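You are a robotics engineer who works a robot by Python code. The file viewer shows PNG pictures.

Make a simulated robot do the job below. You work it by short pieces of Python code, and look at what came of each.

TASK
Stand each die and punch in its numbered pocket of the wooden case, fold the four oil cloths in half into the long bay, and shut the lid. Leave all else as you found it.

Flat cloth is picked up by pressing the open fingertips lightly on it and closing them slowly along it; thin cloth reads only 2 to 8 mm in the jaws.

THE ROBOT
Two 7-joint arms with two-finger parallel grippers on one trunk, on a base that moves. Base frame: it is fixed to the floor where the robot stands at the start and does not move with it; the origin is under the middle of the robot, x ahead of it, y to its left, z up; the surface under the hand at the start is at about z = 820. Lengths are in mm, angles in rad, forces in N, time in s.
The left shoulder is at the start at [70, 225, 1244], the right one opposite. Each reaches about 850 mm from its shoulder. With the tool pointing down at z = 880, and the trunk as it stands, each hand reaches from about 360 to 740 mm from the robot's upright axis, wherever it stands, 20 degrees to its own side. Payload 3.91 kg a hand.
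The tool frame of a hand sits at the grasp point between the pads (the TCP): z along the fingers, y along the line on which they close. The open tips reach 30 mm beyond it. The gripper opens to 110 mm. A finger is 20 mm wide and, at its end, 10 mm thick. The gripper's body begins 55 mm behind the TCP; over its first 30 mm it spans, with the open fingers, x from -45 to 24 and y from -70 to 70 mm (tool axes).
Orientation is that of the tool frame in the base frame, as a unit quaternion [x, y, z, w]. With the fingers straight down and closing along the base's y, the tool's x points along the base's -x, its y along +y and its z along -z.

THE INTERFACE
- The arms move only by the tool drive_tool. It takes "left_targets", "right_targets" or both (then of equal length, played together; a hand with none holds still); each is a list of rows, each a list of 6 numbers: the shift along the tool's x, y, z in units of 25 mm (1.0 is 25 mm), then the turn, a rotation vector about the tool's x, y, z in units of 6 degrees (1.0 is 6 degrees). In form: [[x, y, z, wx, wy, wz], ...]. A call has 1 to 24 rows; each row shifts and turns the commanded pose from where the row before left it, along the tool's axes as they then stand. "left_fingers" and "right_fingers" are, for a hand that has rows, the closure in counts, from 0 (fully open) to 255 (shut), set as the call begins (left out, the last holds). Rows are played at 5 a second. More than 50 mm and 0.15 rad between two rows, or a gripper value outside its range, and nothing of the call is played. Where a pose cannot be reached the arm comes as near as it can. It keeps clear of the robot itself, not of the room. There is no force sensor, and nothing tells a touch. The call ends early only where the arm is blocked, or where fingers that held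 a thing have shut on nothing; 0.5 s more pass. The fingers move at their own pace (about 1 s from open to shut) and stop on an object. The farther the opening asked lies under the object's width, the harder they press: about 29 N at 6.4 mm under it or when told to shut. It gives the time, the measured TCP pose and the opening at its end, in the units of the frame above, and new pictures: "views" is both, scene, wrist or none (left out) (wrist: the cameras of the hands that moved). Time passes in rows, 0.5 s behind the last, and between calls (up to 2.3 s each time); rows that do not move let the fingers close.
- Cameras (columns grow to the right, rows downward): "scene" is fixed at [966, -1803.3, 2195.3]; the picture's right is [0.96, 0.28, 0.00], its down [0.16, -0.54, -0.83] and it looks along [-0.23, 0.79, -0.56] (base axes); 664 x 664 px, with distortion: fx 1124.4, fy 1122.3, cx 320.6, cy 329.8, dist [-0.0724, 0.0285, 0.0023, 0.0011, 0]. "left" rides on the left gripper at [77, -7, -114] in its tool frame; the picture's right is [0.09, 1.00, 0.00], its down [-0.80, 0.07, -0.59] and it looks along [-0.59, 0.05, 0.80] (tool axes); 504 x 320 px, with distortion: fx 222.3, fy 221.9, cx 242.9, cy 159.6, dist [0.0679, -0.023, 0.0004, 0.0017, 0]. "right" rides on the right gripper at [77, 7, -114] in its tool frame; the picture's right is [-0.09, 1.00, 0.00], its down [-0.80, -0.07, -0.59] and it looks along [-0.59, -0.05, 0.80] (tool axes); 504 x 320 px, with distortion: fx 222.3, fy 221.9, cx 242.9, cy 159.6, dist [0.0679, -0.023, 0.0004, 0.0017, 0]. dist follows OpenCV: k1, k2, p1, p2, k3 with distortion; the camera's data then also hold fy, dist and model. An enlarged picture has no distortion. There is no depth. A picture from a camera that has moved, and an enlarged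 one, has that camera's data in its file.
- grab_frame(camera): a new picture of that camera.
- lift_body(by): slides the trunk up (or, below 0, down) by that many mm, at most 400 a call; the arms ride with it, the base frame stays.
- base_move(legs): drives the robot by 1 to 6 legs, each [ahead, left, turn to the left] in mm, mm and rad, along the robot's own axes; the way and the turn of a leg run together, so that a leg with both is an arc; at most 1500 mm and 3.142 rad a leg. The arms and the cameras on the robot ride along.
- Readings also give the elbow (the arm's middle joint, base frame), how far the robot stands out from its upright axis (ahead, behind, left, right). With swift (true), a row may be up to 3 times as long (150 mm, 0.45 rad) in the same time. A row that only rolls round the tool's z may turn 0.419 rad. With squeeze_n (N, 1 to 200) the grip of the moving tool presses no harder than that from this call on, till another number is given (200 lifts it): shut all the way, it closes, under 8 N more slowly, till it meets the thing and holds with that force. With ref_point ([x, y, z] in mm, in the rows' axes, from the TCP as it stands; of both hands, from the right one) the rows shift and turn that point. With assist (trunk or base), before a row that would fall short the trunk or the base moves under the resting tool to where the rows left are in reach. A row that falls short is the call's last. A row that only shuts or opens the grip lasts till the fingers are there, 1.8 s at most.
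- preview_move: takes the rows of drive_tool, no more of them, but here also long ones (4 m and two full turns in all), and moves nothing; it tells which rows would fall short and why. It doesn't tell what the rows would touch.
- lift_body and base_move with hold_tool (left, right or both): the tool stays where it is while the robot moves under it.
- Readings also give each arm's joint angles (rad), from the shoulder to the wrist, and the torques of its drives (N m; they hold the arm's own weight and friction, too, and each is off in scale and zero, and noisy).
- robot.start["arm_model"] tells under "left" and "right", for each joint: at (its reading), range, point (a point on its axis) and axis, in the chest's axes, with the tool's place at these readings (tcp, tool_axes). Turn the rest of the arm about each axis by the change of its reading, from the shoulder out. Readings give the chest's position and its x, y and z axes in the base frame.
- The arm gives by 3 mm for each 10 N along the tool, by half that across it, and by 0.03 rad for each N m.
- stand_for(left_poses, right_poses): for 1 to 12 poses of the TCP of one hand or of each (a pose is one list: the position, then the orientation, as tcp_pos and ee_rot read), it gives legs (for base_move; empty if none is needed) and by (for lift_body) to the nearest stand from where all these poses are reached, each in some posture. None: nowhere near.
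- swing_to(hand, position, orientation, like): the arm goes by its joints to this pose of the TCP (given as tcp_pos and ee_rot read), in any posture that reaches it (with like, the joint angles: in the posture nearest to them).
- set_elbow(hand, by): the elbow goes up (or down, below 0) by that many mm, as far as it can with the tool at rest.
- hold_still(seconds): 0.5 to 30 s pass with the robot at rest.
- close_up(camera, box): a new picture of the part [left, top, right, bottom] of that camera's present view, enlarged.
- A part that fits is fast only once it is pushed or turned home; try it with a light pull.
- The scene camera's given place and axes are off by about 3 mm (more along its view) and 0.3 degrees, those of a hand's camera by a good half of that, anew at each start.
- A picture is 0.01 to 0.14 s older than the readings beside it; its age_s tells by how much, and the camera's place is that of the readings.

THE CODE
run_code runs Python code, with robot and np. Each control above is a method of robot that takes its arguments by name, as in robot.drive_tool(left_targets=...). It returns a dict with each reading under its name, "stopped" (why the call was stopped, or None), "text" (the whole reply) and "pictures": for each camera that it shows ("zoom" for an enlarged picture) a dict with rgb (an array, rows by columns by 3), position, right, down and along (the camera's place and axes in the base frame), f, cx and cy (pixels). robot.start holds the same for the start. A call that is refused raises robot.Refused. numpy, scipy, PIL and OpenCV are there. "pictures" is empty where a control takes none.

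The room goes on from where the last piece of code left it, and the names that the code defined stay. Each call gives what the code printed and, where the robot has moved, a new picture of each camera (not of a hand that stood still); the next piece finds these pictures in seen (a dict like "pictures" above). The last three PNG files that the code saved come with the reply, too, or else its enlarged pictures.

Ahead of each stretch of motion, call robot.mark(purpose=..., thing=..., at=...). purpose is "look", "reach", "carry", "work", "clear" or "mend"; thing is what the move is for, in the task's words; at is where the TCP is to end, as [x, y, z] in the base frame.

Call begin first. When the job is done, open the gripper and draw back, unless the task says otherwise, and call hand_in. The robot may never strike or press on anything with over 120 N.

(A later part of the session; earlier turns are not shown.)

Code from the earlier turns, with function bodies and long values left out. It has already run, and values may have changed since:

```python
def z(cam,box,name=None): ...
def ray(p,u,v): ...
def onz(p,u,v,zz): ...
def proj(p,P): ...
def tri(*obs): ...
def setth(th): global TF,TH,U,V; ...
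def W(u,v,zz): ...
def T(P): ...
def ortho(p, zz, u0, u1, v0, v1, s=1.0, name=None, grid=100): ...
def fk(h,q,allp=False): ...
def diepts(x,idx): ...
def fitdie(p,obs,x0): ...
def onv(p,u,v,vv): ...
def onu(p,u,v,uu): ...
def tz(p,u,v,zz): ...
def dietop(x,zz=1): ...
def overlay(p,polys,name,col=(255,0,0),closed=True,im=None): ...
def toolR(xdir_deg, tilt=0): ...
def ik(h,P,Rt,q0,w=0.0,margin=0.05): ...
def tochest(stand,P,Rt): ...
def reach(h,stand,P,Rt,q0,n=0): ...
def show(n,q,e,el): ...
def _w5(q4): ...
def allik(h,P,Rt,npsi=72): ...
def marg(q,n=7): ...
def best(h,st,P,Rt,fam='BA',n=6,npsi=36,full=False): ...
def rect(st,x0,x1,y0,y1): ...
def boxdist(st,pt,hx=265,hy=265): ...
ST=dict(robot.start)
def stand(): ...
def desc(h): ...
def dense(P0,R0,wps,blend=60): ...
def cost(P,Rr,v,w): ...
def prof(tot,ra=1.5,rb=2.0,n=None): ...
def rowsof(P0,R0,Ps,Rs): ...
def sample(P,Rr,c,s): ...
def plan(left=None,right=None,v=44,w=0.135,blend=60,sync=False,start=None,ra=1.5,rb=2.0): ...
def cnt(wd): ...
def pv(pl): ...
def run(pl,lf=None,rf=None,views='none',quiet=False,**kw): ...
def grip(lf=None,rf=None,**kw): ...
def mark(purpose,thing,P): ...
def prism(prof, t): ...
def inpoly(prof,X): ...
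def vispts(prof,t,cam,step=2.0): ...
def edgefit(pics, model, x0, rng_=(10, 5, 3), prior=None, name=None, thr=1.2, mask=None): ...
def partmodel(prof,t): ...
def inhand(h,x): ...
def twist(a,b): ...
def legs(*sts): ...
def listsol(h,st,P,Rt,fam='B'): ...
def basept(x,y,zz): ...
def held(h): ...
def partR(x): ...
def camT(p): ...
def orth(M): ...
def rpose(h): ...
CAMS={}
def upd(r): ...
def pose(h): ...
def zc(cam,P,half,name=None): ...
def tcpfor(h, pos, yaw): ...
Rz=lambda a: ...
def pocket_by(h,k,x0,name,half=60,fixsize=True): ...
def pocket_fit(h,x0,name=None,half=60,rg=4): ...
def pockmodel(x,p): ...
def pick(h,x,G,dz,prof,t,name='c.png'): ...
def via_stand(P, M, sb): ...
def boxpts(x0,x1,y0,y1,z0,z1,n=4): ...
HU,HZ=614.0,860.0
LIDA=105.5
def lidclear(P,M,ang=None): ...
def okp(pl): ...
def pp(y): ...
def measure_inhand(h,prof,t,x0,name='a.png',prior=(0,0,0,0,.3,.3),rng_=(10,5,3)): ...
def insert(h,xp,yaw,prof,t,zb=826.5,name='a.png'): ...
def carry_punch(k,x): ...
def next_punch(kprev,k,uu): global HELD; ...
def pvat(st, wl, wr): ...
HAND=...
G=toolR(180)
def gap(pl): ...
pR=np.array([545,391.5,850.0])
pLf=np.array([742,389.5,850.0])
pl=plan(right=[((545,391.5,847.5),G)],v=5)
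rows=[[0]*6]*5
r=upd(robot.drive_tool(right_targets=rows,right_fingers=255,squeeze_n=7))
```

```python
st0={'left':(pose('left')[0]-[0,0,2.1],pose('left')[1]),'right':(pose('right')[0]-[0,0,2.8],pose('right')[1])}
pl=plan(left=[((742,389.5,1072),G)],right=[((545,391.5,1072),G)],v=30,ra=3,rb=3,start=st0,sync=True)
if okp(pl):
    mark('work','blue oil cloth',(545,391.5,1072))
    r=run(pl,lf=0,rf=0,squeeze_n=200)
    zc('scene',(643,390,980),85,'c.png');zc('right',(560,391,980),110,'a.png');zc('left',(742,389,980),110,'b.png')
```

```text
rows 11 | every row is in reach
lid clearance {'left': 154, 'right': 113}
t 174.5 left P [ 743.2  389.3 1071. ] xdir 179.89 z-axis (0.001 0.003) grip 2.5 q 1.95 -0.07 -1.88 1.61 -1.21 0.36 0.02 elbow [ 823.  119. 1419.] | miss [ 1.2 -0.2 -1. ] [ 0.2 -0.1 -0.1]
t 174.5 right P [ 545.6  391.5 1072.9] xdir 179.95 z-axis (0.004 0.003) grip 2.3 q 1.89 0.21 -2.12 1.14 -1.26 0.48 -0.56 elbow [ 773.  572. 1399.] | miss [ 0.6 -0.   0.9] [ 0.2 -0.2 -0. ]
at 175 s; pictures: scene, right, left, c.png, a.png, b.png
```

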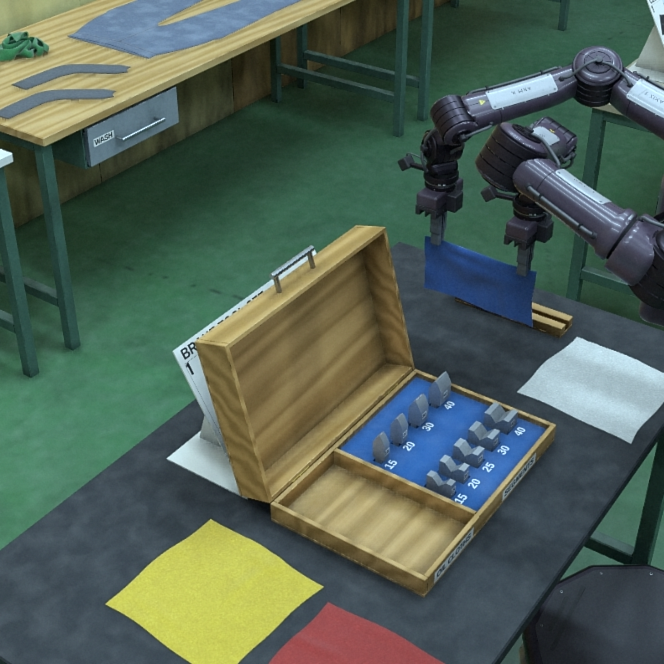

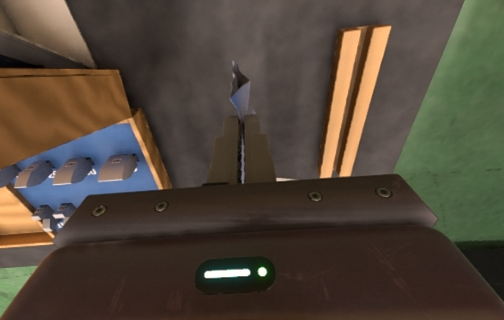

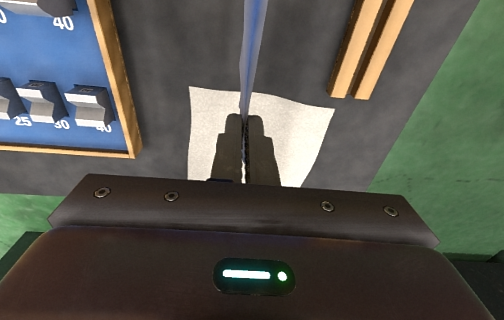

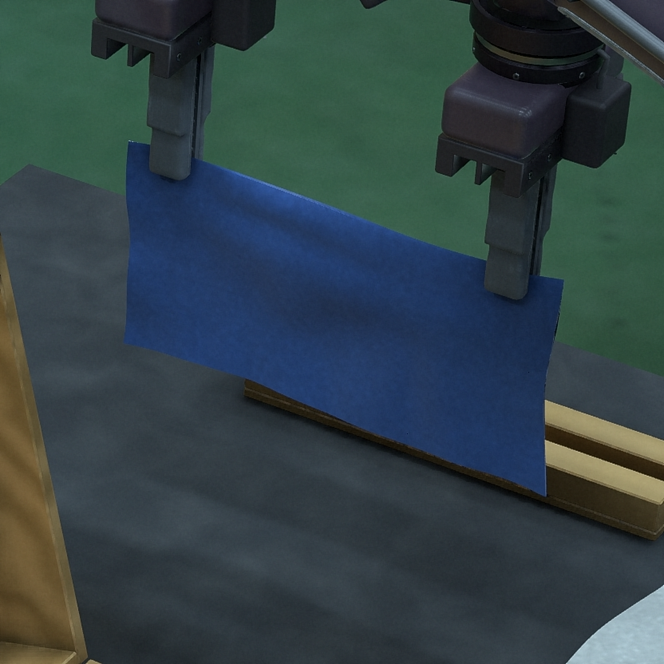

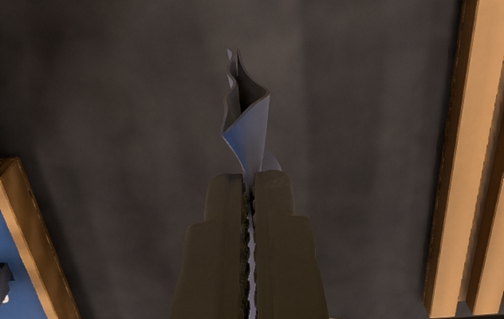

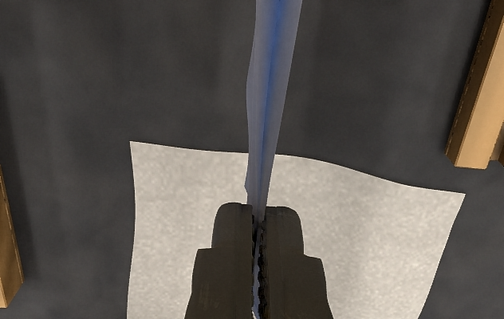

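```python
p=zc('scene',(643,390,980),85)
print([onv(p,*q,395) for q in[(125,343),(330,420),(546,496),(128,141),(563,281),(170,180),(507,298)]])
s=stand();mark('carry','blue oil cloth',(673,-224,868))
r=upd(robot.base_move(legs=legs((s[0]+135,s[1]-70,s[2]),(s[0]+130,s[1]-500,s[2]))));print(r['stopped'],r.get('cut short'),stand());print(desc('left'));print(desc('right'))
ortho(CAMS['right'],860,560,960,-330,60,1.6,'a.png',grid=50);ortho(CAMS['left'],860,700,1100,-330,60,1.6,'b.png',grid=50)
```

```text
[array([516.4, 395. , 925.4]), array([643.6, 395. , 923.2]), array([770.6, 395. , 924.1]), array([ 510.7,  395. , 1050. ]), array([ 765. ,  395. , 1052.5]), array([ 537.5,  395. , 1035.1]), array([ 736. ,  395. , 1032.2])]
None None [1283.5 -177.   185.5 1315.4]
left P [ 873.1 -121.6 1071.4] xdir -179.89 z-axis (0.001 0.003) grip 2.5 q 1.95 -0.08 -1.88 1.61 -1.21 0.36 0.02 elbow [ 953. -390. 1419.]
right P [ 675.7 -119.6 1073. ] xdir -179.84 z-axis (0.004 0.003) grip 2.3 q 1.89 0.21 -2.12 1.14 -1.26 0.48 -0.56 elbow [ 903.   62. 1399.]
at 180 s; pictures: scene, right, left, a.png, b.png
```

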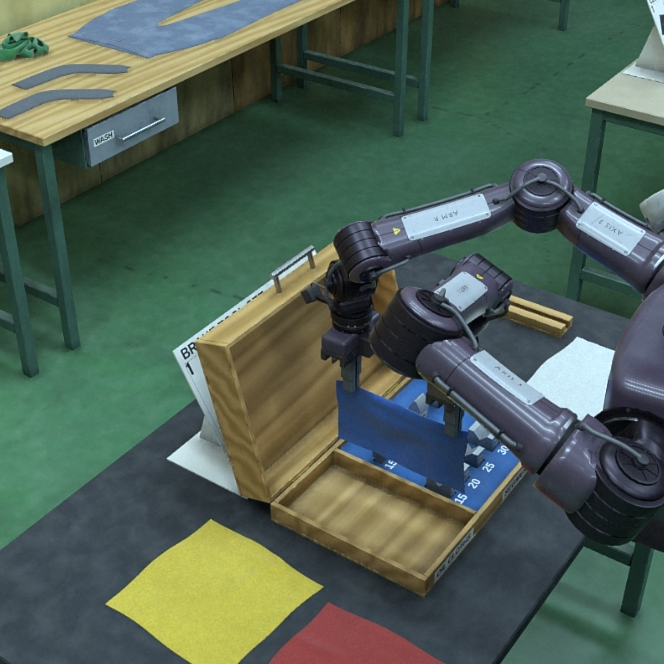

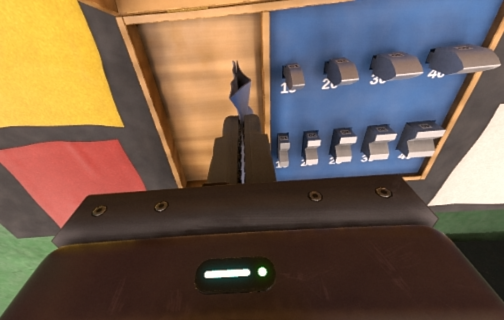

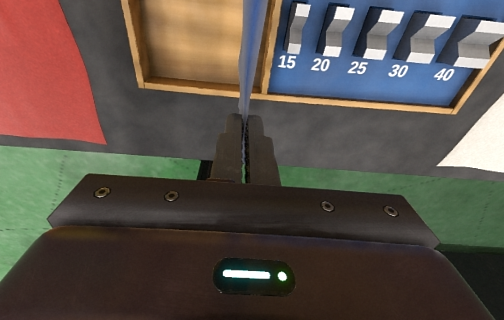

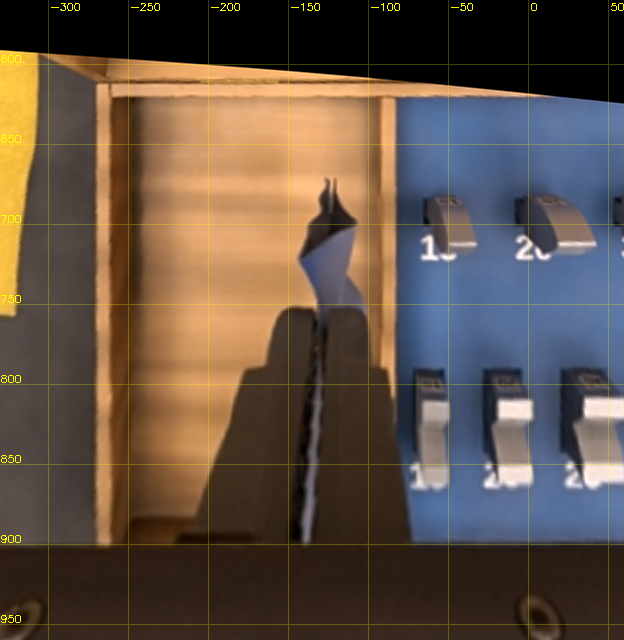

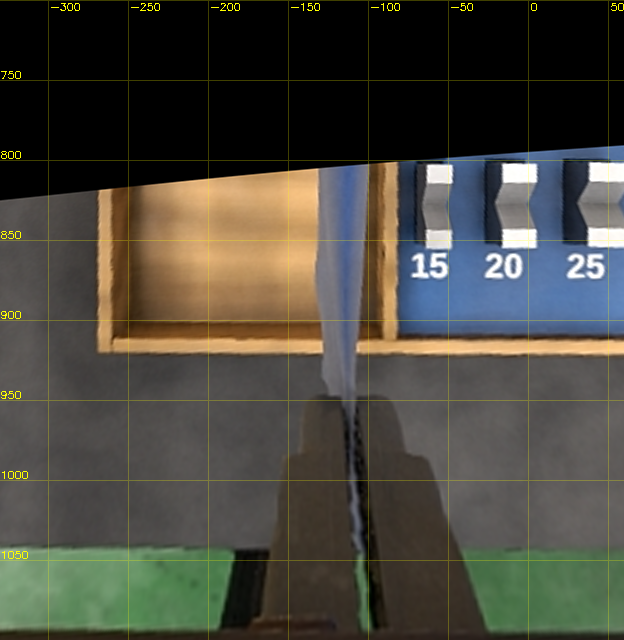

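```python
def laypath(uu,v0,sg,zf=0,L=114):
    return [((uu,v0,1010),G,20),((uu,v0,977+zf),G,14),((uu,v0+sg*20,959+zf),G,20),((uu,v0+sg*66,915+zf),G,30),((uu,v0+sg*(L-7),876+zf),G,8),((uu,v0+sg*L,868+zf),G)]
pl=plan(left=laypath(868,-106,-1),right=laypath(671,-106,-1),v=20,sync=True,rb=2.5)
if okp(pl):
    r=run(pl)
    zc('scene',(767,-175,850),115,'c.png');zc('right',(671,-190,835),130,'a.png');zc('left',(868,-190,835),130,'b.png')
```

```text
rows 15 | right hand would fall short: row 14 (row 14: joint 3 at its end (1 is at the shoulder); short by 7.0 mm and 0.0 rad; the last pose is in reach with the trunk moved by -350.0 mm; with assist the robot looks for a place from which the rows are in reach)
lid clearance {'left': 174, 'right': -15}
at 180 s; pictures: scene
```

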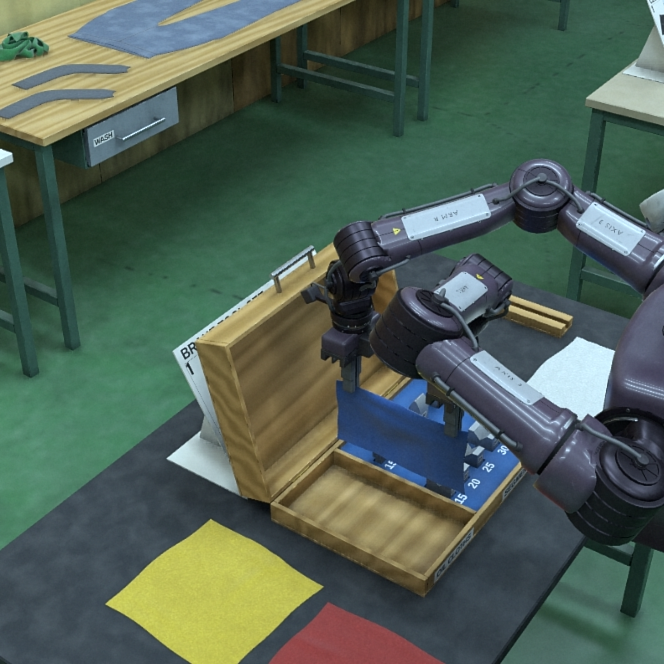

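```python
HU=612.0
def lidclear(P,M,ang=None,pts=None):
    a=np.radians(LIDA if ang is None else ang);X=(HAND if pts is None else pts)@M.T+P
    s=(X[:,0]-HU)*np.cos(a)+(X[:,2]-HZ)*np.sin(a);t=-(X[:,0]-HU)*np.sin(a)+(X[:,2]-HZ)*np.cos(a);Y=np.c_[s,t,X[:,1]];o=1e9
    for lo,hi in(((0,61,-270),(310,70,210)),((0,0,-270),(9,70,210)),((301,0,-270),(310,70,210)),((0,0,-270),(310,70,-260)),((0,0,200),(310,70,210)),((310,20,-100),(360,45,45))):
        d=np.maximum(np.array(lo)-Y,Y-np.array(hi));o=min(o,(np.linalg.norm(np.maximum(d,0),axis=1)+np.minimum(d.max(1),0)).min())
    return o
print(min(lidclear(P,M) for P,M in zip(pl['right']['P'],pl['right']['R'])))
def pvpl(st,pl): pvat(np.array(st,float),*[list(zip(pl[h]['P'],pl[h]['R'])) for h in('left','right')])
for st in([1283.5,-177,185.5,1275],[1283.5,-177,185.5,1255],[1250,-185,185.5],[1255,-200,185.5],[1260,-177,190]):
    print(st);pvpl(st,pl)
```

```text
18.00000000000034
[1283.5, -177, 185.5, 1275]
every row is in reach
[1283.5, -177, 185.5, 1255]
every row is in reach
[1250, -185, 185.5]
every row is in reach
[1255, -200, 185.5]
every row is in reach
[1260, -177, 190]
every row is in reach
at 180 s; pictures: scene
```

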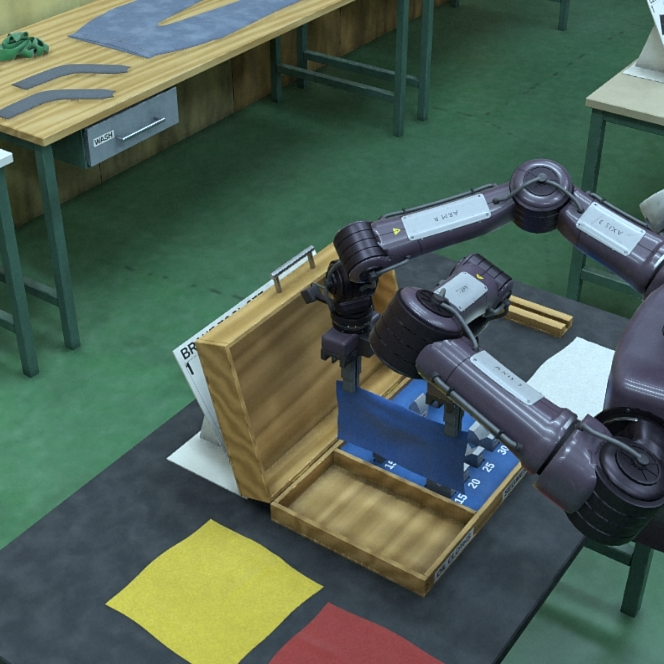

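```python
r=upd(robot.lift_body(by=-40));print(stand())
pl=plan(left=laypath(868,-106,-1),right=laypath(671,-106,-1),v=20,sync=True,rb=2.5)
if okp(pl):
    r=run(pl)
    zc('scene',(767,-175,850),115,'c.png');zc('right',(671,-190,835),130,'a.png');zc('left',(868,-190,835),130,'b.png')
```

```text
[1283.6 -177.4  185.5 1276. ]
rows 13 | every row is in reach
lid clearance {'left': 177, 'right': 18}
t 185.5 left P [ 867.7 -218.7  868.3] xdir -179.91 z-axis (0.001 0.003) grip 2.5 q 1.76 0.04 -2.29 1.66 -0.85 0.12 -0.07 elbow [ 940. -430. 1318.] | miss [-0.3  1.3  0.3] [ 0.2 -0.1  0.1]
t 185.5 right P [ 670.1 -218.4  867.1] xdir -179.85 z-axis (-0.002 -0.000) grip 2.3 q 1.45 -0.25 -2.33 0.47 -1.07 0.56 -0.56 elbow [ 918.  -74. 1227.] | miss [-0.9  1.6 -0.9] [-0.   0.1  0.2]
at 186 s; pictures: scene, right, left, c.png, a.png, b.png
```

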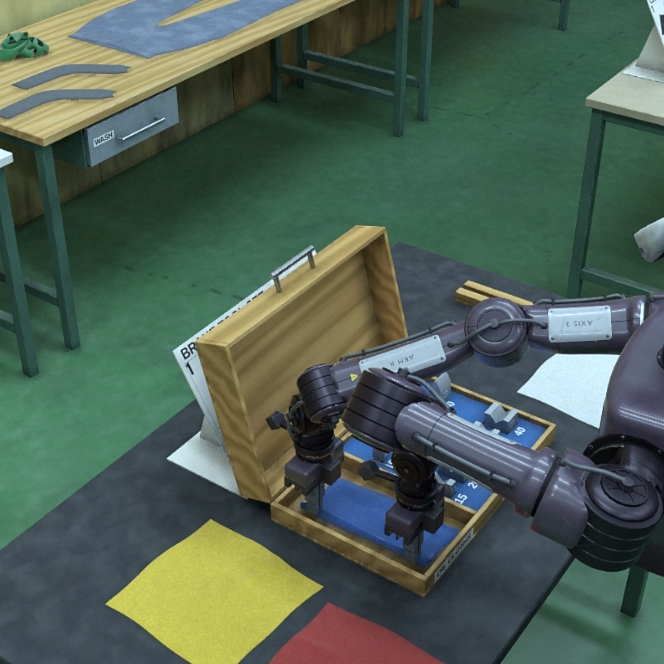

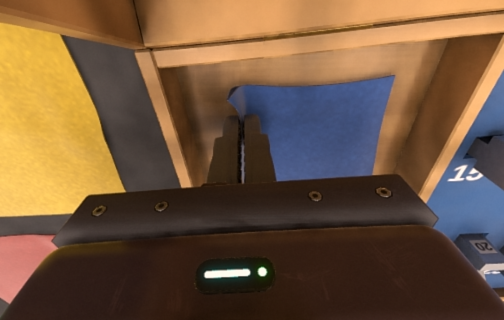

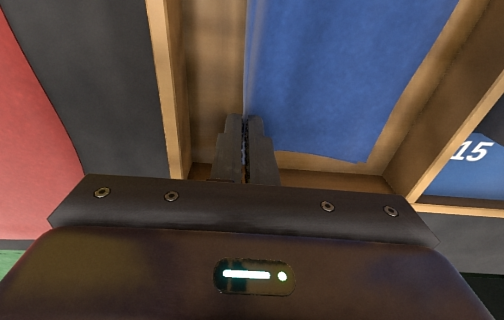

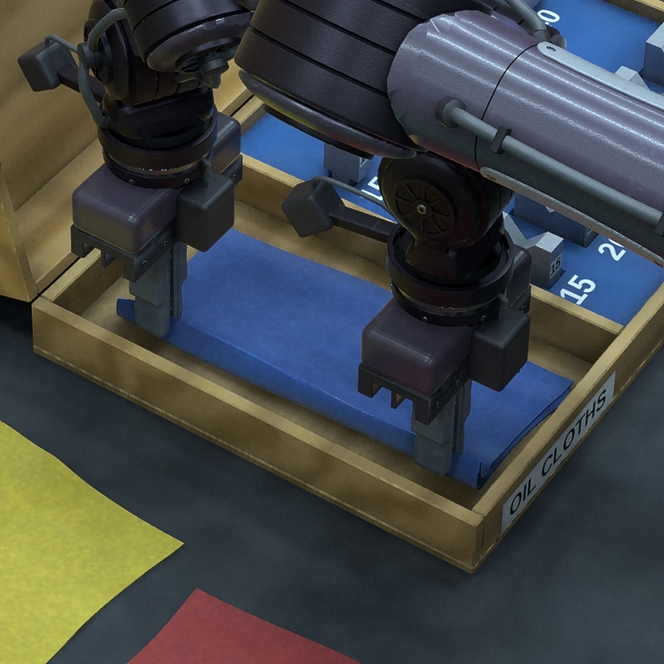

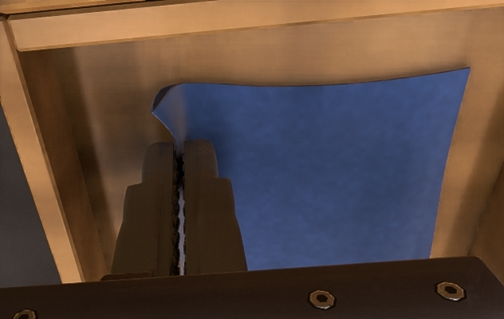

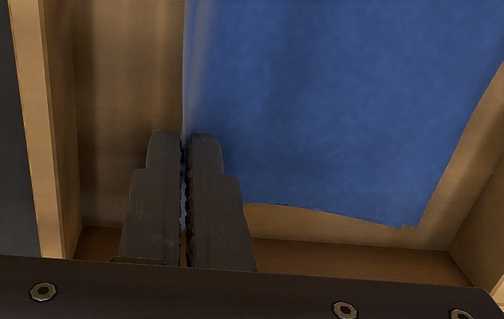

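```python
mark('clear','blue oil cloth',(671,-228,930))
grip(lf=26,rf=26)
zc('right',(671,-210,835),80,'a.png');zc('left',(868,-210,835),80,'b.png')
Pl,Ml=pose('left');Pr,Mr=pose('right')
pl=plan(left=[(Pl+[0,-10,5],G,5),(Pl+[0,-10,50],G)],right=[(Pr+[0,-10,5],G,5),(Pr+[0,-10,50],G)],v=15,sync=True)
okp(pl)
```

```text
grip L 25.6 R 26.3 None
rows 6 | every row is in reach
lid clearance {'left': 177, 'right': 10}
at 186 s; pictures: scene, right, left, a.png, b.png
```

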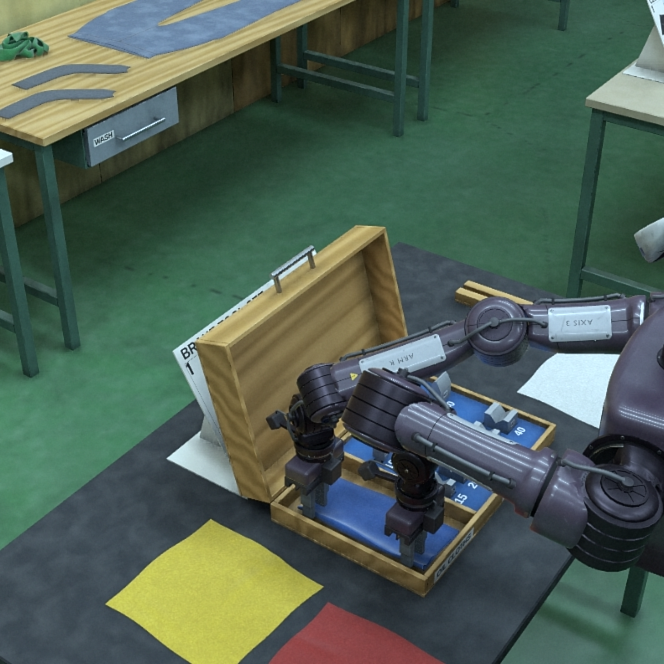

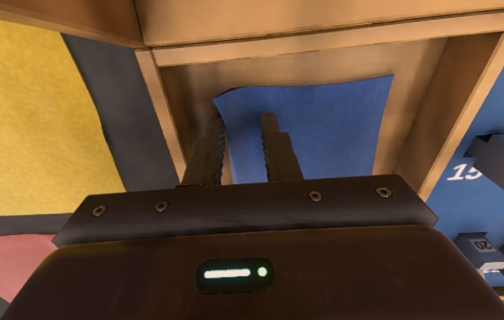

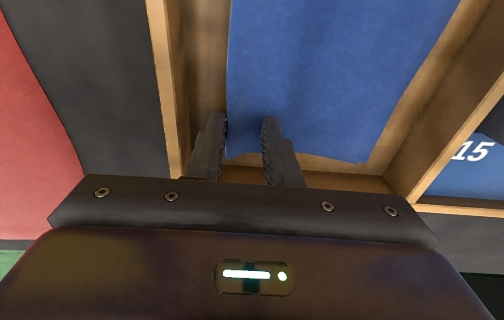

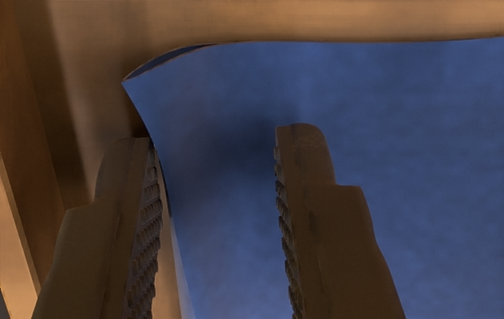

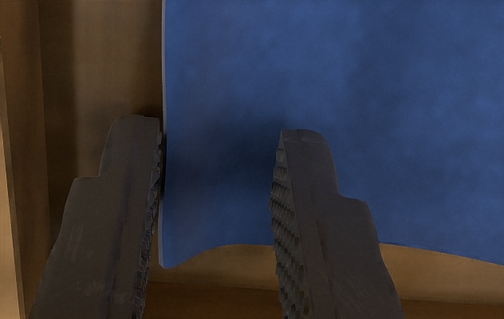

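```python
SL=np.array([1255,-185,185.5])
def from_stand(P,M,sa,sb):
    Q=Rz(sb[2]-sa[2]);return Q@(np.array(P,float)-[sa[0],sa[1],0])+[sb[0],sb[1],0],Q@M
def stand_for_line(pr,ang):
    # stand at which the right hand's carry pose lies over pr, with the hands' line turned by ang
    d=Rz(ang)@np.array([SL[0]-671,SL[1]+106,0]);return np.array([pr[0]+d[0],pr[1]+d[1],SL[2]+ang])
SW=stand_for_line((828,426),-4.7);print(SW)
cR=via_stand((671,-106,975),G,SL);cL=via_stand((868,-106,975),G,SL)
wl=[(Pl+[0,-5,8],G,5),(Pl+[0,-4,55],G,30),cL];wr=[(Pr+[0,-5,8],G,5),(Pr+[4,-4,55],G,30),cR]
pl=plan(left=wl,right=wr,v=36,sync=True,ra=2.5)
if okp(pl):
    r=run(pl)
    mark('reach','white oil cloth',(828,426,849))
    r=upd(robot.base_move(legs=legs(SW)));print(r['stopped'],r.get('cut short'),stand());print(desc('left'));print(desc('right'))
    ortho(CAMS['right'],823,740,1100,240,600,2,'a.png',grid=50);ortho(CAMS['left'],823,880,1120,240,600,2,'b.png',grid=50)
    zc('scene',(767,-175,840),115,'c.png')
```

```text
[1403.6  299.4  180.8]
rows 8 | every row is in reach
lid clearance {'left': 178, 'right': 15}
t 189.0 left P [897.  -97.9 974.7] xdir -179.92 z-axis (-0.003 -0.002) grip 25.6 q 1.92 -0.20 -2.01 1.61 -1.05 0.31 0.14 elbow [ 953. -355. 1366.] | miss [ 0.4  0.6 -0.3] [-0.1  0.2  0.1]
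t 189.0 right P [699.8 -99.  974.8] xdir 179.64 z-axis (0.001 -0.001) grip 26.3 q 1.78 0.34 -2.06 1.28 -1.22 0.30 -0.51 elbow [ 900.   98. 1326.] | miss [ 0.3 -0.4 -0.2] [-0.1 -0.  -0.4]
None None [1400.8  301.5  181.4 1276.2]
left P [1021.3  406.3  974.8] xdir 175.82 z-axis (-0.004 -0.003) grip 25.6 q 1.92 -0.20 -2.01 1.61 -1.05 0.31 0.14 elbow [1059.  145. 1366.]
right P [824.9 419.1 974.4] xdir 175.35 z-axis (0.000 -0.003) grip 26.3 q 1.78 0.34 -2.06 1.29 -1.22 0.30 -0.51 elbow [1039.  600. 1326.]
at 193 s; pictures: scene, right, left, a.png, b.png, c.png
```

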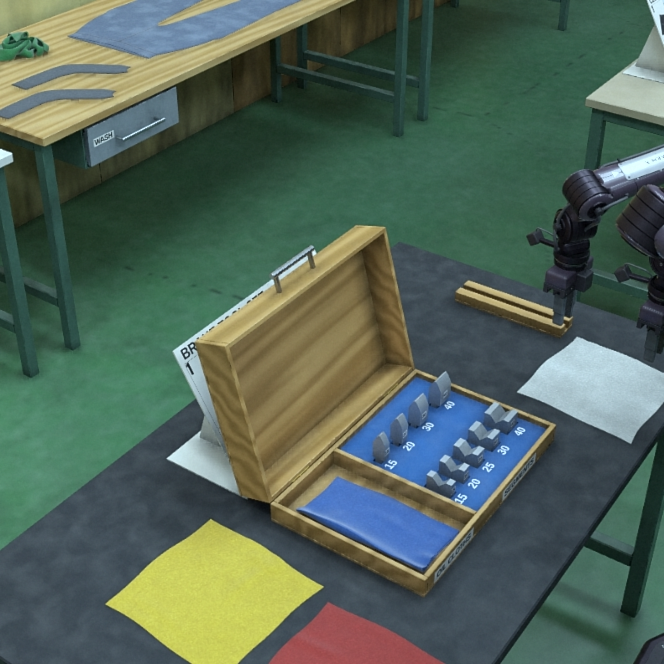

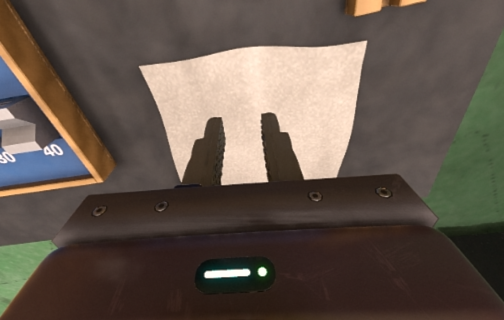

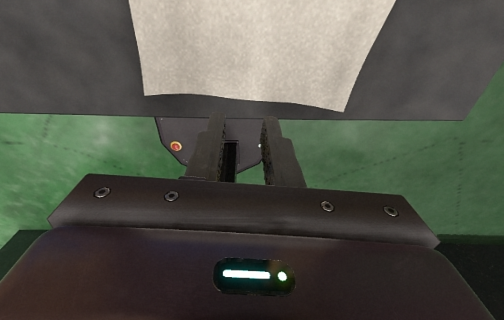

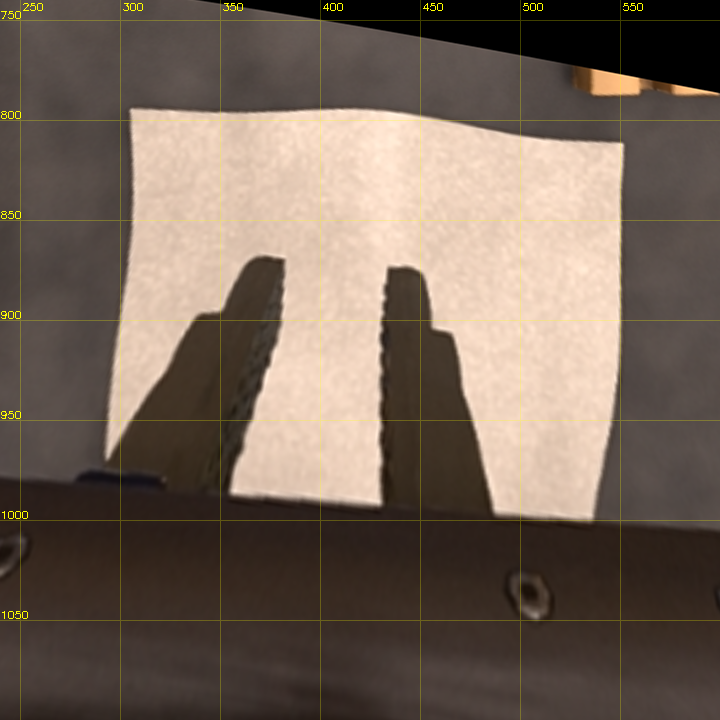

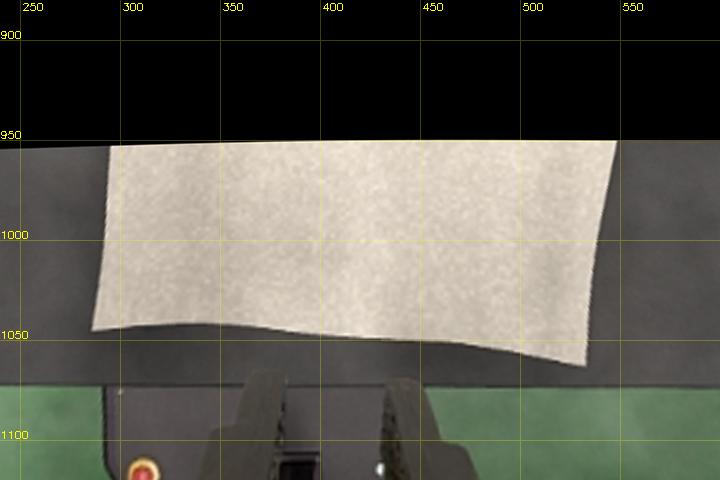

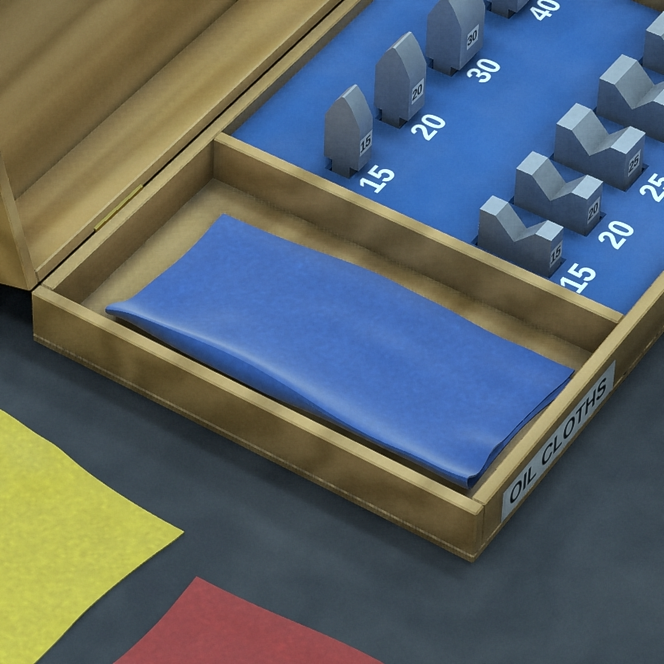

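```python
def pinch(pr,pl_,name='c.png'):
    global G2,pR,pLf
    ang=np.degrees(np.arctan2(pl_[1]-pr[1],pl_[0]-pr[0]));G2=toolR(180+ang)
    pR=np.array([*pr,847.6]);pLf=np.array([*pl_,848.3])
    pl=plan(left=[(pLf+[0,0,40],G2,20),(pLf,G2)],right=[(pR+[0,0,40],G2,20),(pR,G2)],v=32,rb=4,sync=True)
    if not okp(pl): return False
    r=run(pl,lf=38,rf=38)
    press=[pose('left')[0][2]-pLf[2],pose('right')[0][2]-pR[2]];print('give',press)
    if min(press)<1.8 or max(press)>5.5: return False
    return close_slow(name)
def close_slow(name='c.png'):
    rows=[[0]*6]*4
    r=upd(robot.drive_tool(left_targets=rows,right_targets=rows,left_fingers=255,right_fingers=255,squeeze_n=7))
    print(r['stopped'],ST['clock']);print(desc('left'));print(desc('right'))
    zc('right',pR-[0,0,28],120,'a.png');zc('left',pLf-[0,0,28],120,'b.png');zc('scene',(pR+pLf)/2-[0,0,20],80,name)
    return min(ST['left_grip_width'],ST['right_grip_width'])>1.2
ok=pinch((823,428.2),(1019.4,412.2));print(ok)
```

```text
rows 7 | every row is in reach
lid clearance {'left': 368, 'right': 235}
t 194.4 left P [1020.   412.   851.3] xdir 175.35 z-axis (-0.003 0.000) grip 37.4 q 1.53 -0.26 -2.10 1.34 -1.05 0.07 -0.04 elbow [1049.  162. 1256.] | miss [ 0.6 -0.2  3. ] [0.  0.2 0. ]
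t 194.4 right P [822.9 427.9 850.4] xdir 175.36 z-axis (-0.002 -0.002) grip 38.3 q 1.53 0.27 -2.14 1.08 -1.03 0.22 -0.57 elbow [1030.  579. 1254.] | miss [-0.1 -0.3  2.8] [-0.1  0.1  0. ]
give [np.float64(2.9931313755577094), np.float64(2.8458559252959503)]
None 198.9
left P [1019.2  412.6  851.3] xdir 175.22 z-axis (0.003 0.002) grip 2.3 q 1.53 -0.26 -2.10 1.34 -1.05 0.08 -0.05 elbow [1049.  162. 1256.]
right P [822.3 427.5 850.3] xdir 175.50 z-axis (-0.001 0.000) grip 2.5 q 1.53 0.26 -2.14 1.07 -1.03 0.22 -0.58 elbow [1030.  578. 1253.]
True
at 199 s; pictures: scene, right, left, a.png, b.png, c.png
```

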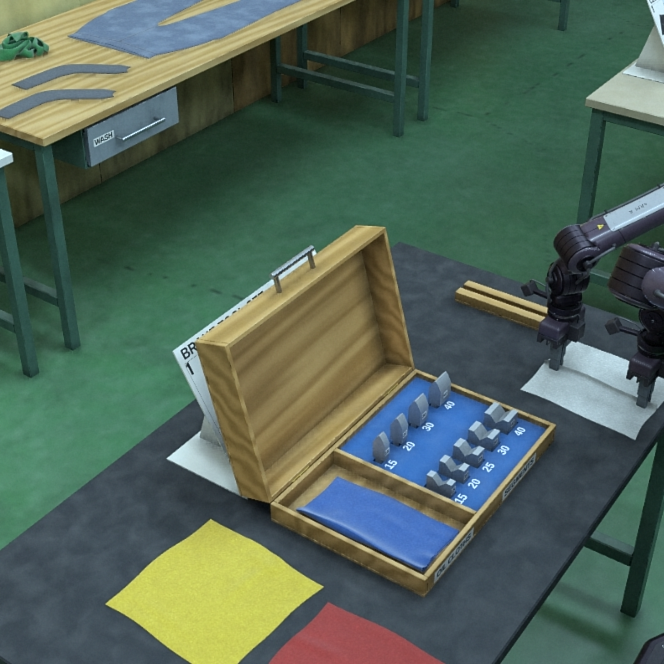

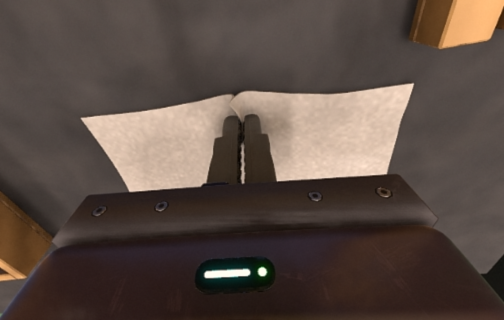

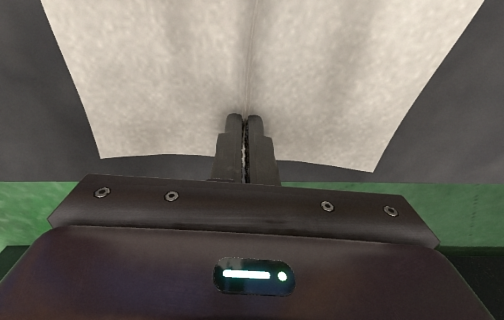

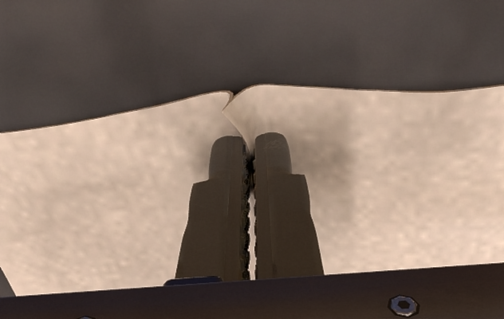

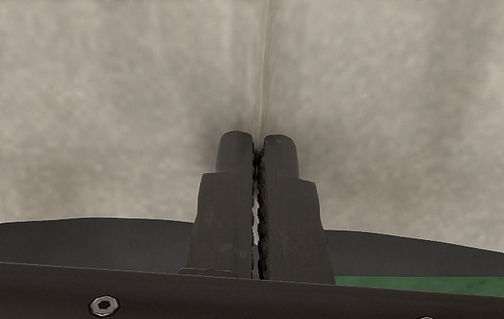

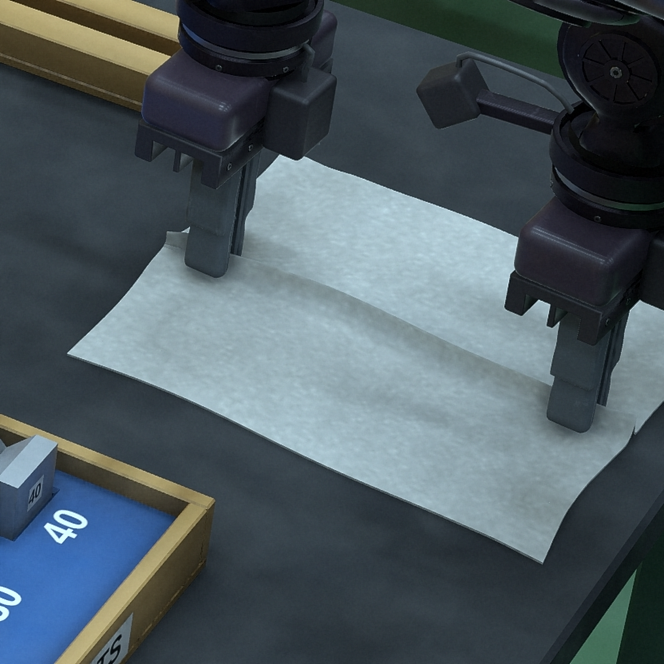

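```python
def lift_carry(v0,thing,zc_=1065,go=True,SLx=None):
    SLx=SL if SLx is None else SLx
    sp=np.linalg.norm((pLf-pR)[:2]);uR=769.5-sp/2;uL=769.5+sp/2
    st0={'left':(np.r_[pose('left')[0][:2],pLf[2]],pose('left')[1]),'right':(np.r_[pose('right')[0][:2],pR[2]],pose('right')[1])}
    cR=via_stand((uR,v0,zc_),G,SLx);cL=via_stand((uL,v0,zc_),G,SLx)
    pl=plan(left=[(np.r_[pLf[:2],min(1000,zc_-10)],G2,50),cL],right=[(np.r_[pR[:2],min(1000,zc_-10)],G2,50),cR],v=32,ra=3,rb=3,start=st0,sync=True)
    if not okp(pl) or not go: return None
    mark('work',thing,cR[0]);r=run(pl,lf=0,rf=0,squeeze_n=200);return uR,uL
us=lift_carry(-243,'white oil cloth')
if us and min(ST['left_grip_width'],ST['right_grip_width'])>1.2:
    mark('carry','white oil cloth',(us[0],-135,875))
    r=upd(robot.base_move(legs=legs(SL)));print(r['stopped'],r.get('cut short'),stand());print(desc('left'));print(desc('right'))
    p=zc('scene',(767,-220,930),125,'c.png');zc('right',(680,-230,930),130,'a.png');ortho(CAMS['left'],832,740,940,-290,-60,3,'b.png',grid=50)
```

```text
rows 13 | every row is in reach
lid clearance {'left': 368, 'right': 186}
t 202.6 left P [1011.5  269.1 1065.3] xdir 176.20 z-axis (-0.006 -0.000) grip 2.3 q 2.07 0.30 -1.90 1.98 -1.23 0.36 0.01 elbow [1079.   -4. 1410.] | miss [ 0.9 -2.   0.3] [-0.   0.4  0.2]
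t 202.6 right P [ 814.9  284.3 1064.9] xdir 175.57 z-axis (0.001 0.001) grip 2.2 q 1.93 -0.09 -2.12 0.97 -1.29 0.61 -0.42 elbow [1045.  475. 1371.] | miss [ 0.9 -0.8 -0.1] [ 0.  -0.1 -0.4]
None None [1252.8 -190.2  185.9 1275.4]
left P [ 869.6 -250.6 1065.4] xdir -179.64 z-axis (-0.006 -0.001) grip 2.3 q 2.07 0.30 -1.90 1.98 -1.23 0.36 0.01 elbow [ 957. -518. 1410.]
right P [ 671.7 -249.5 1065.1] xdir 179.70 z-axis (0.001 0.001) grip 2.2 q 1.93 -0.09 -2.12 0.97 -1.29 0.62 -0.42 elbow [ 887.  -43. 1371.]
at 208 s; pictures: scene, right, left, c.png, a.png, b.png
```

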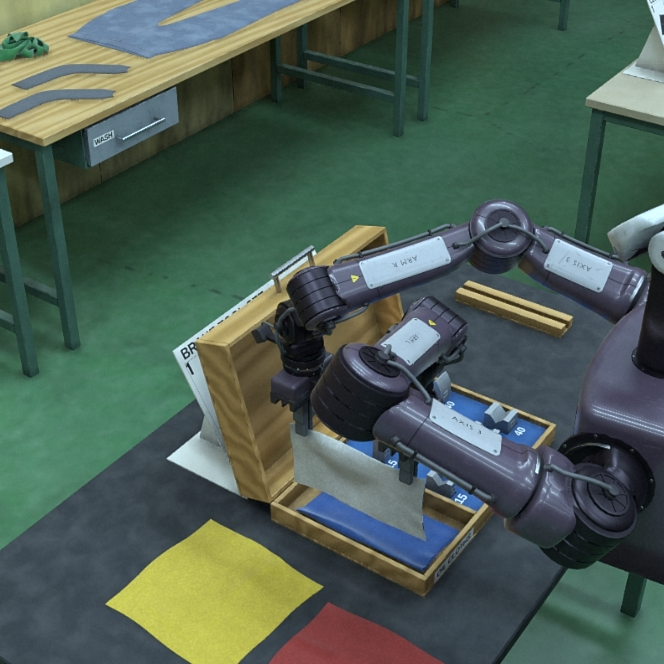

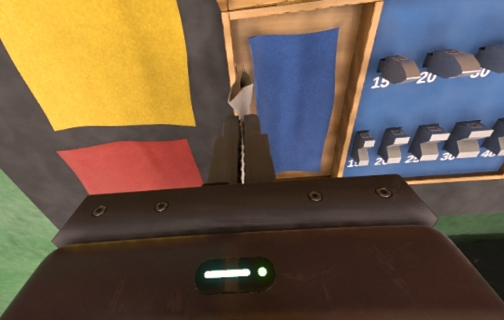

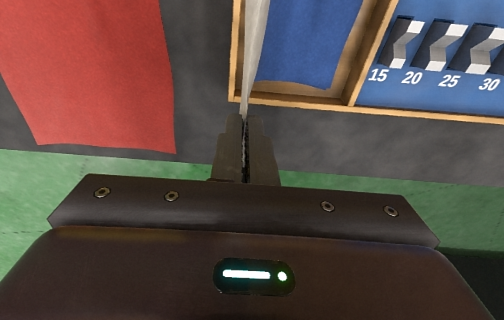

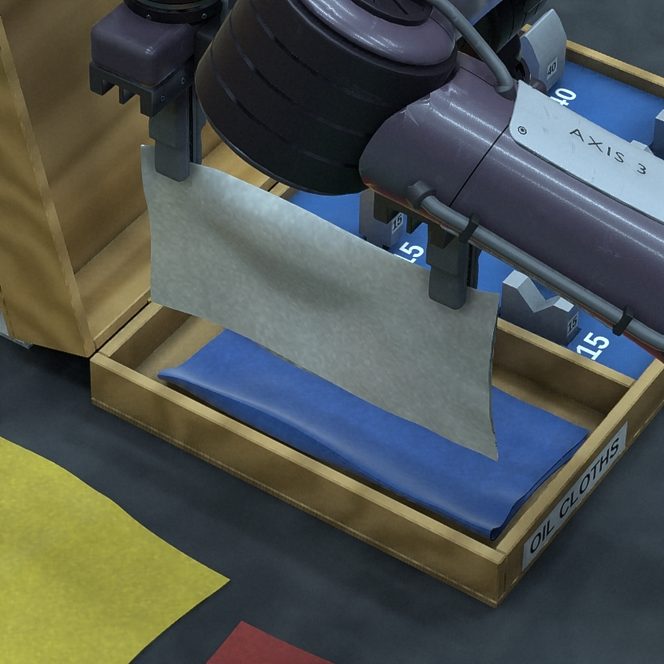

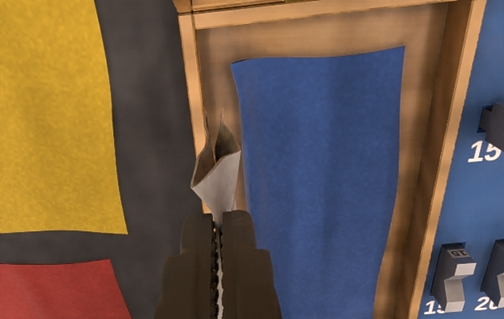

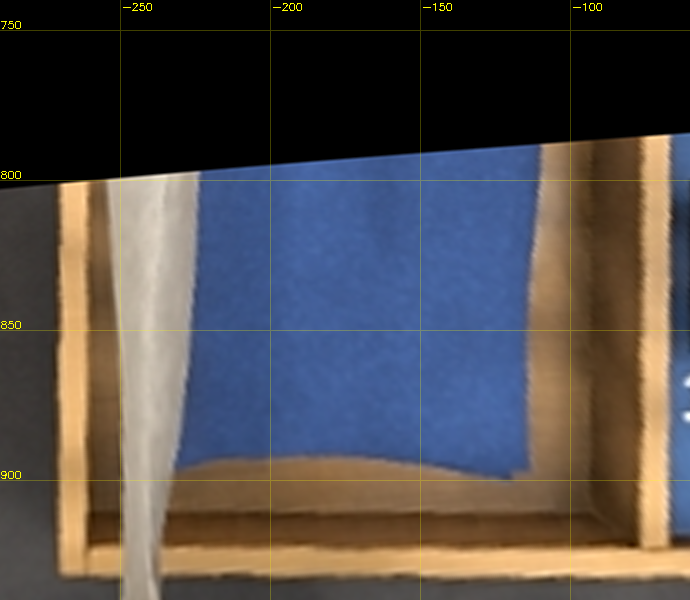

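```python
print([onv(p,*q,-247) for q in[(150,301),(330,382),(498,460),(141,145),(499,294),(172,179),(447,307)]])
def laypath(uu,v0,sg,z0,z1,L):
    # z0: how much higher than the floor the free edge lands; z1: the same for the fold
    zm=(z0+z1)/2
    return [((uu,v0,1015+z0),G,20),((uu,v0,977+z0),G,14),((uu,v0+sg*18,959+z0),G,20),((uu,v0+sg*63,915+zm),G,30),((uu,v0+sg*(L-7),876+z1),G,8),((uu,v0+sg*L,868+z1),G)]
pl=plan(left=laypath(us[1]-2,-237,1,11,5,110),right=laypath(us[0]-2,-237,1,11,5,110),v=20,sync=True,rb=2.5)
if okp(pl):
    r=run(pl)
    zc('scene',(767,-175,850),115,'c.png');zc('right',(671,-170,835),150,'a.png');zc('left',(868,-170,835),150,'b.png')
```

```text
[array([ 645.4, -247. ,  912.7]), array([ 783.6, -247. ,  918. ]), array([ 904. , -247. ,  920.8]), array([ 640.7, -247. , 1038.6]), array([ 896.9, -247. , 1049. ]), array([ 664.2, -247. , 1022.7]), array([ 863.2, -247. , 1021.4])]
rows 14 | every row is in reach
lid clearance {'left': 186, 'right': 17}
t 211.5 left P [ 866.  -126.1  873. ] xdir 179.94 z-axis (-0.002 -0.003) grip 2.3 q 1.64 -0.20 -2.10 1.48 -1.04 0.11 0.02 elbow [ 911. -373. 1281.] | miss [-0.1  0.9  0. ] [-0.2  0.1 -0.1]
t 211.5 right P [ 668.9 -126.9  872.1] xdir -179.90 z-axis (0.003 -0.001) grip 2.2 q 1.62 0.21 -2.20 1.13 -1.02 0.30 -0.49 elbow [ 863.   46. 1274.] | miss [-0.   0.1 -0.9] [-0.  -0.2  0.1]
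at 212 s; pictures: scene, right, left, c.png, a.png, b.png
```

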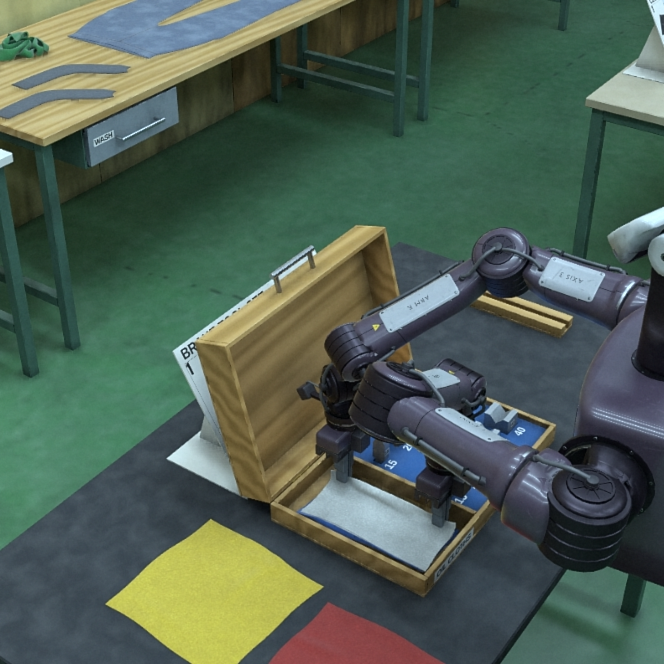

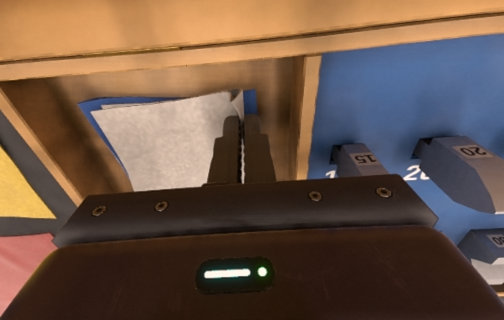

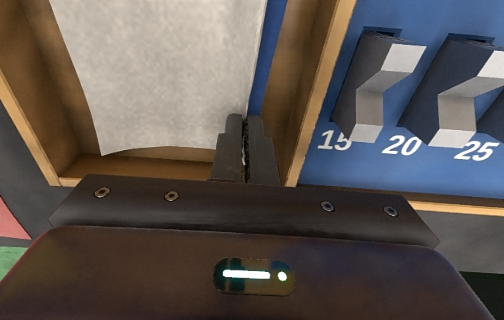

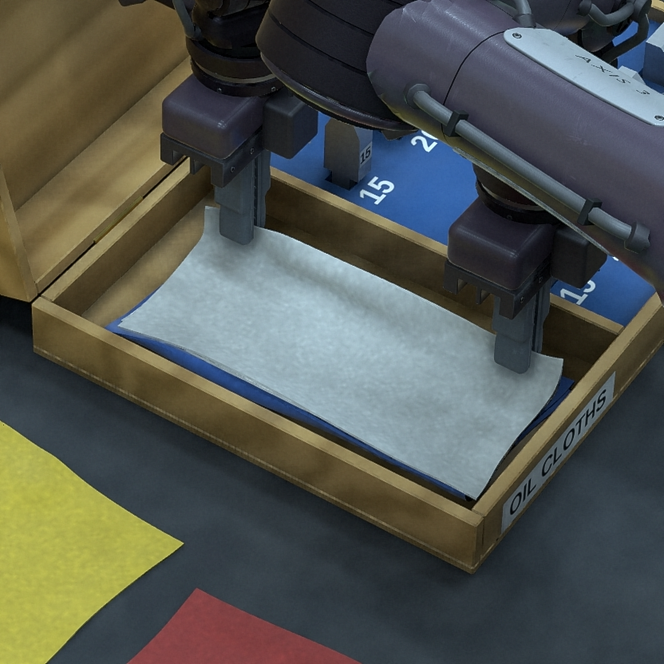

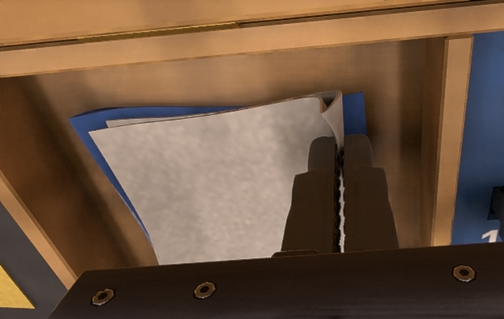

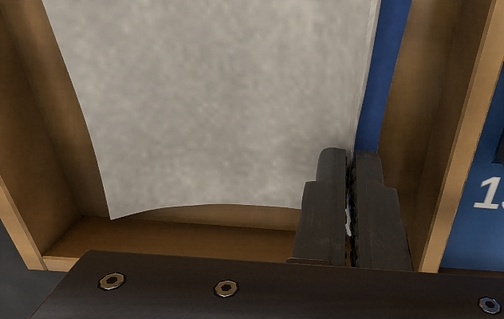

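```python
def release(sg,thing,endR,endL,dv=5):
    Pl,Ml=pose('left');Pr,Mr=pose('right')
    wl=[(Pl+[0,sg*dv,8],G,5),(Pl+[0,sg*(dv-1),55],G,30),endL];wr=[(Pr+[0,sg*dv,8],G,5),(Pr+[4,sg*(dv-1),55],G,30),endR]
    if not okp(plan(left=wl,right=wr,v=36,sync=True,ra=2.5)): return False
    mark('clear',thing,endR[0]);grip(lf=26,rf=26);run(plan(left=wl,right=wr,v=36,sync=True,ra=2.5));return True
if release(1,'white oil cloth',((690,-150,975),G),((887,-150,975),G)):
    ortho(CAMS['right'],823,560,1150,-900,-250,1.2,'a.png',grid=50);ortho(CAMS['left'],0,700,2600,-1600,200,0.4,'b.png',grid=250);ortho(CAMS['left'],823,760,1150,-900,-250,1.2,'c.png',grid=50)
```

```text
rows 6 | every row is in reach
lid clearance {'left': 189, 'right': 48}
grip L 25.4 R 26.1 None
t 215.0 left P [ 886.5 -150.9  974.7] xdir 179.98 z-axis (0.003 0.003) grip 25.4 q 1.83 -0.03 -1.90 1.75 -1.19 0.19 0.11 elbow [ 916. -421. 1340.] | miss [-0.5 -0.9 -0.3] [ 0.2 -0.2 -0. ]
t 215.0 right P [ 690.6 -149.6  974.5] xdir -179.87 z-axis (-0.002 0.004) grip 26.1 q 1.82 0.27 -2.09 1.34 -1.19 0.32 -0.40 elbow [ 872.   62. 1333.] | miss [ 0.6  0.4 -0.5] [0.2 0.1 0.1]
at 215 s; pictures: scene, right, left, a.png, b.png, c.png
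```

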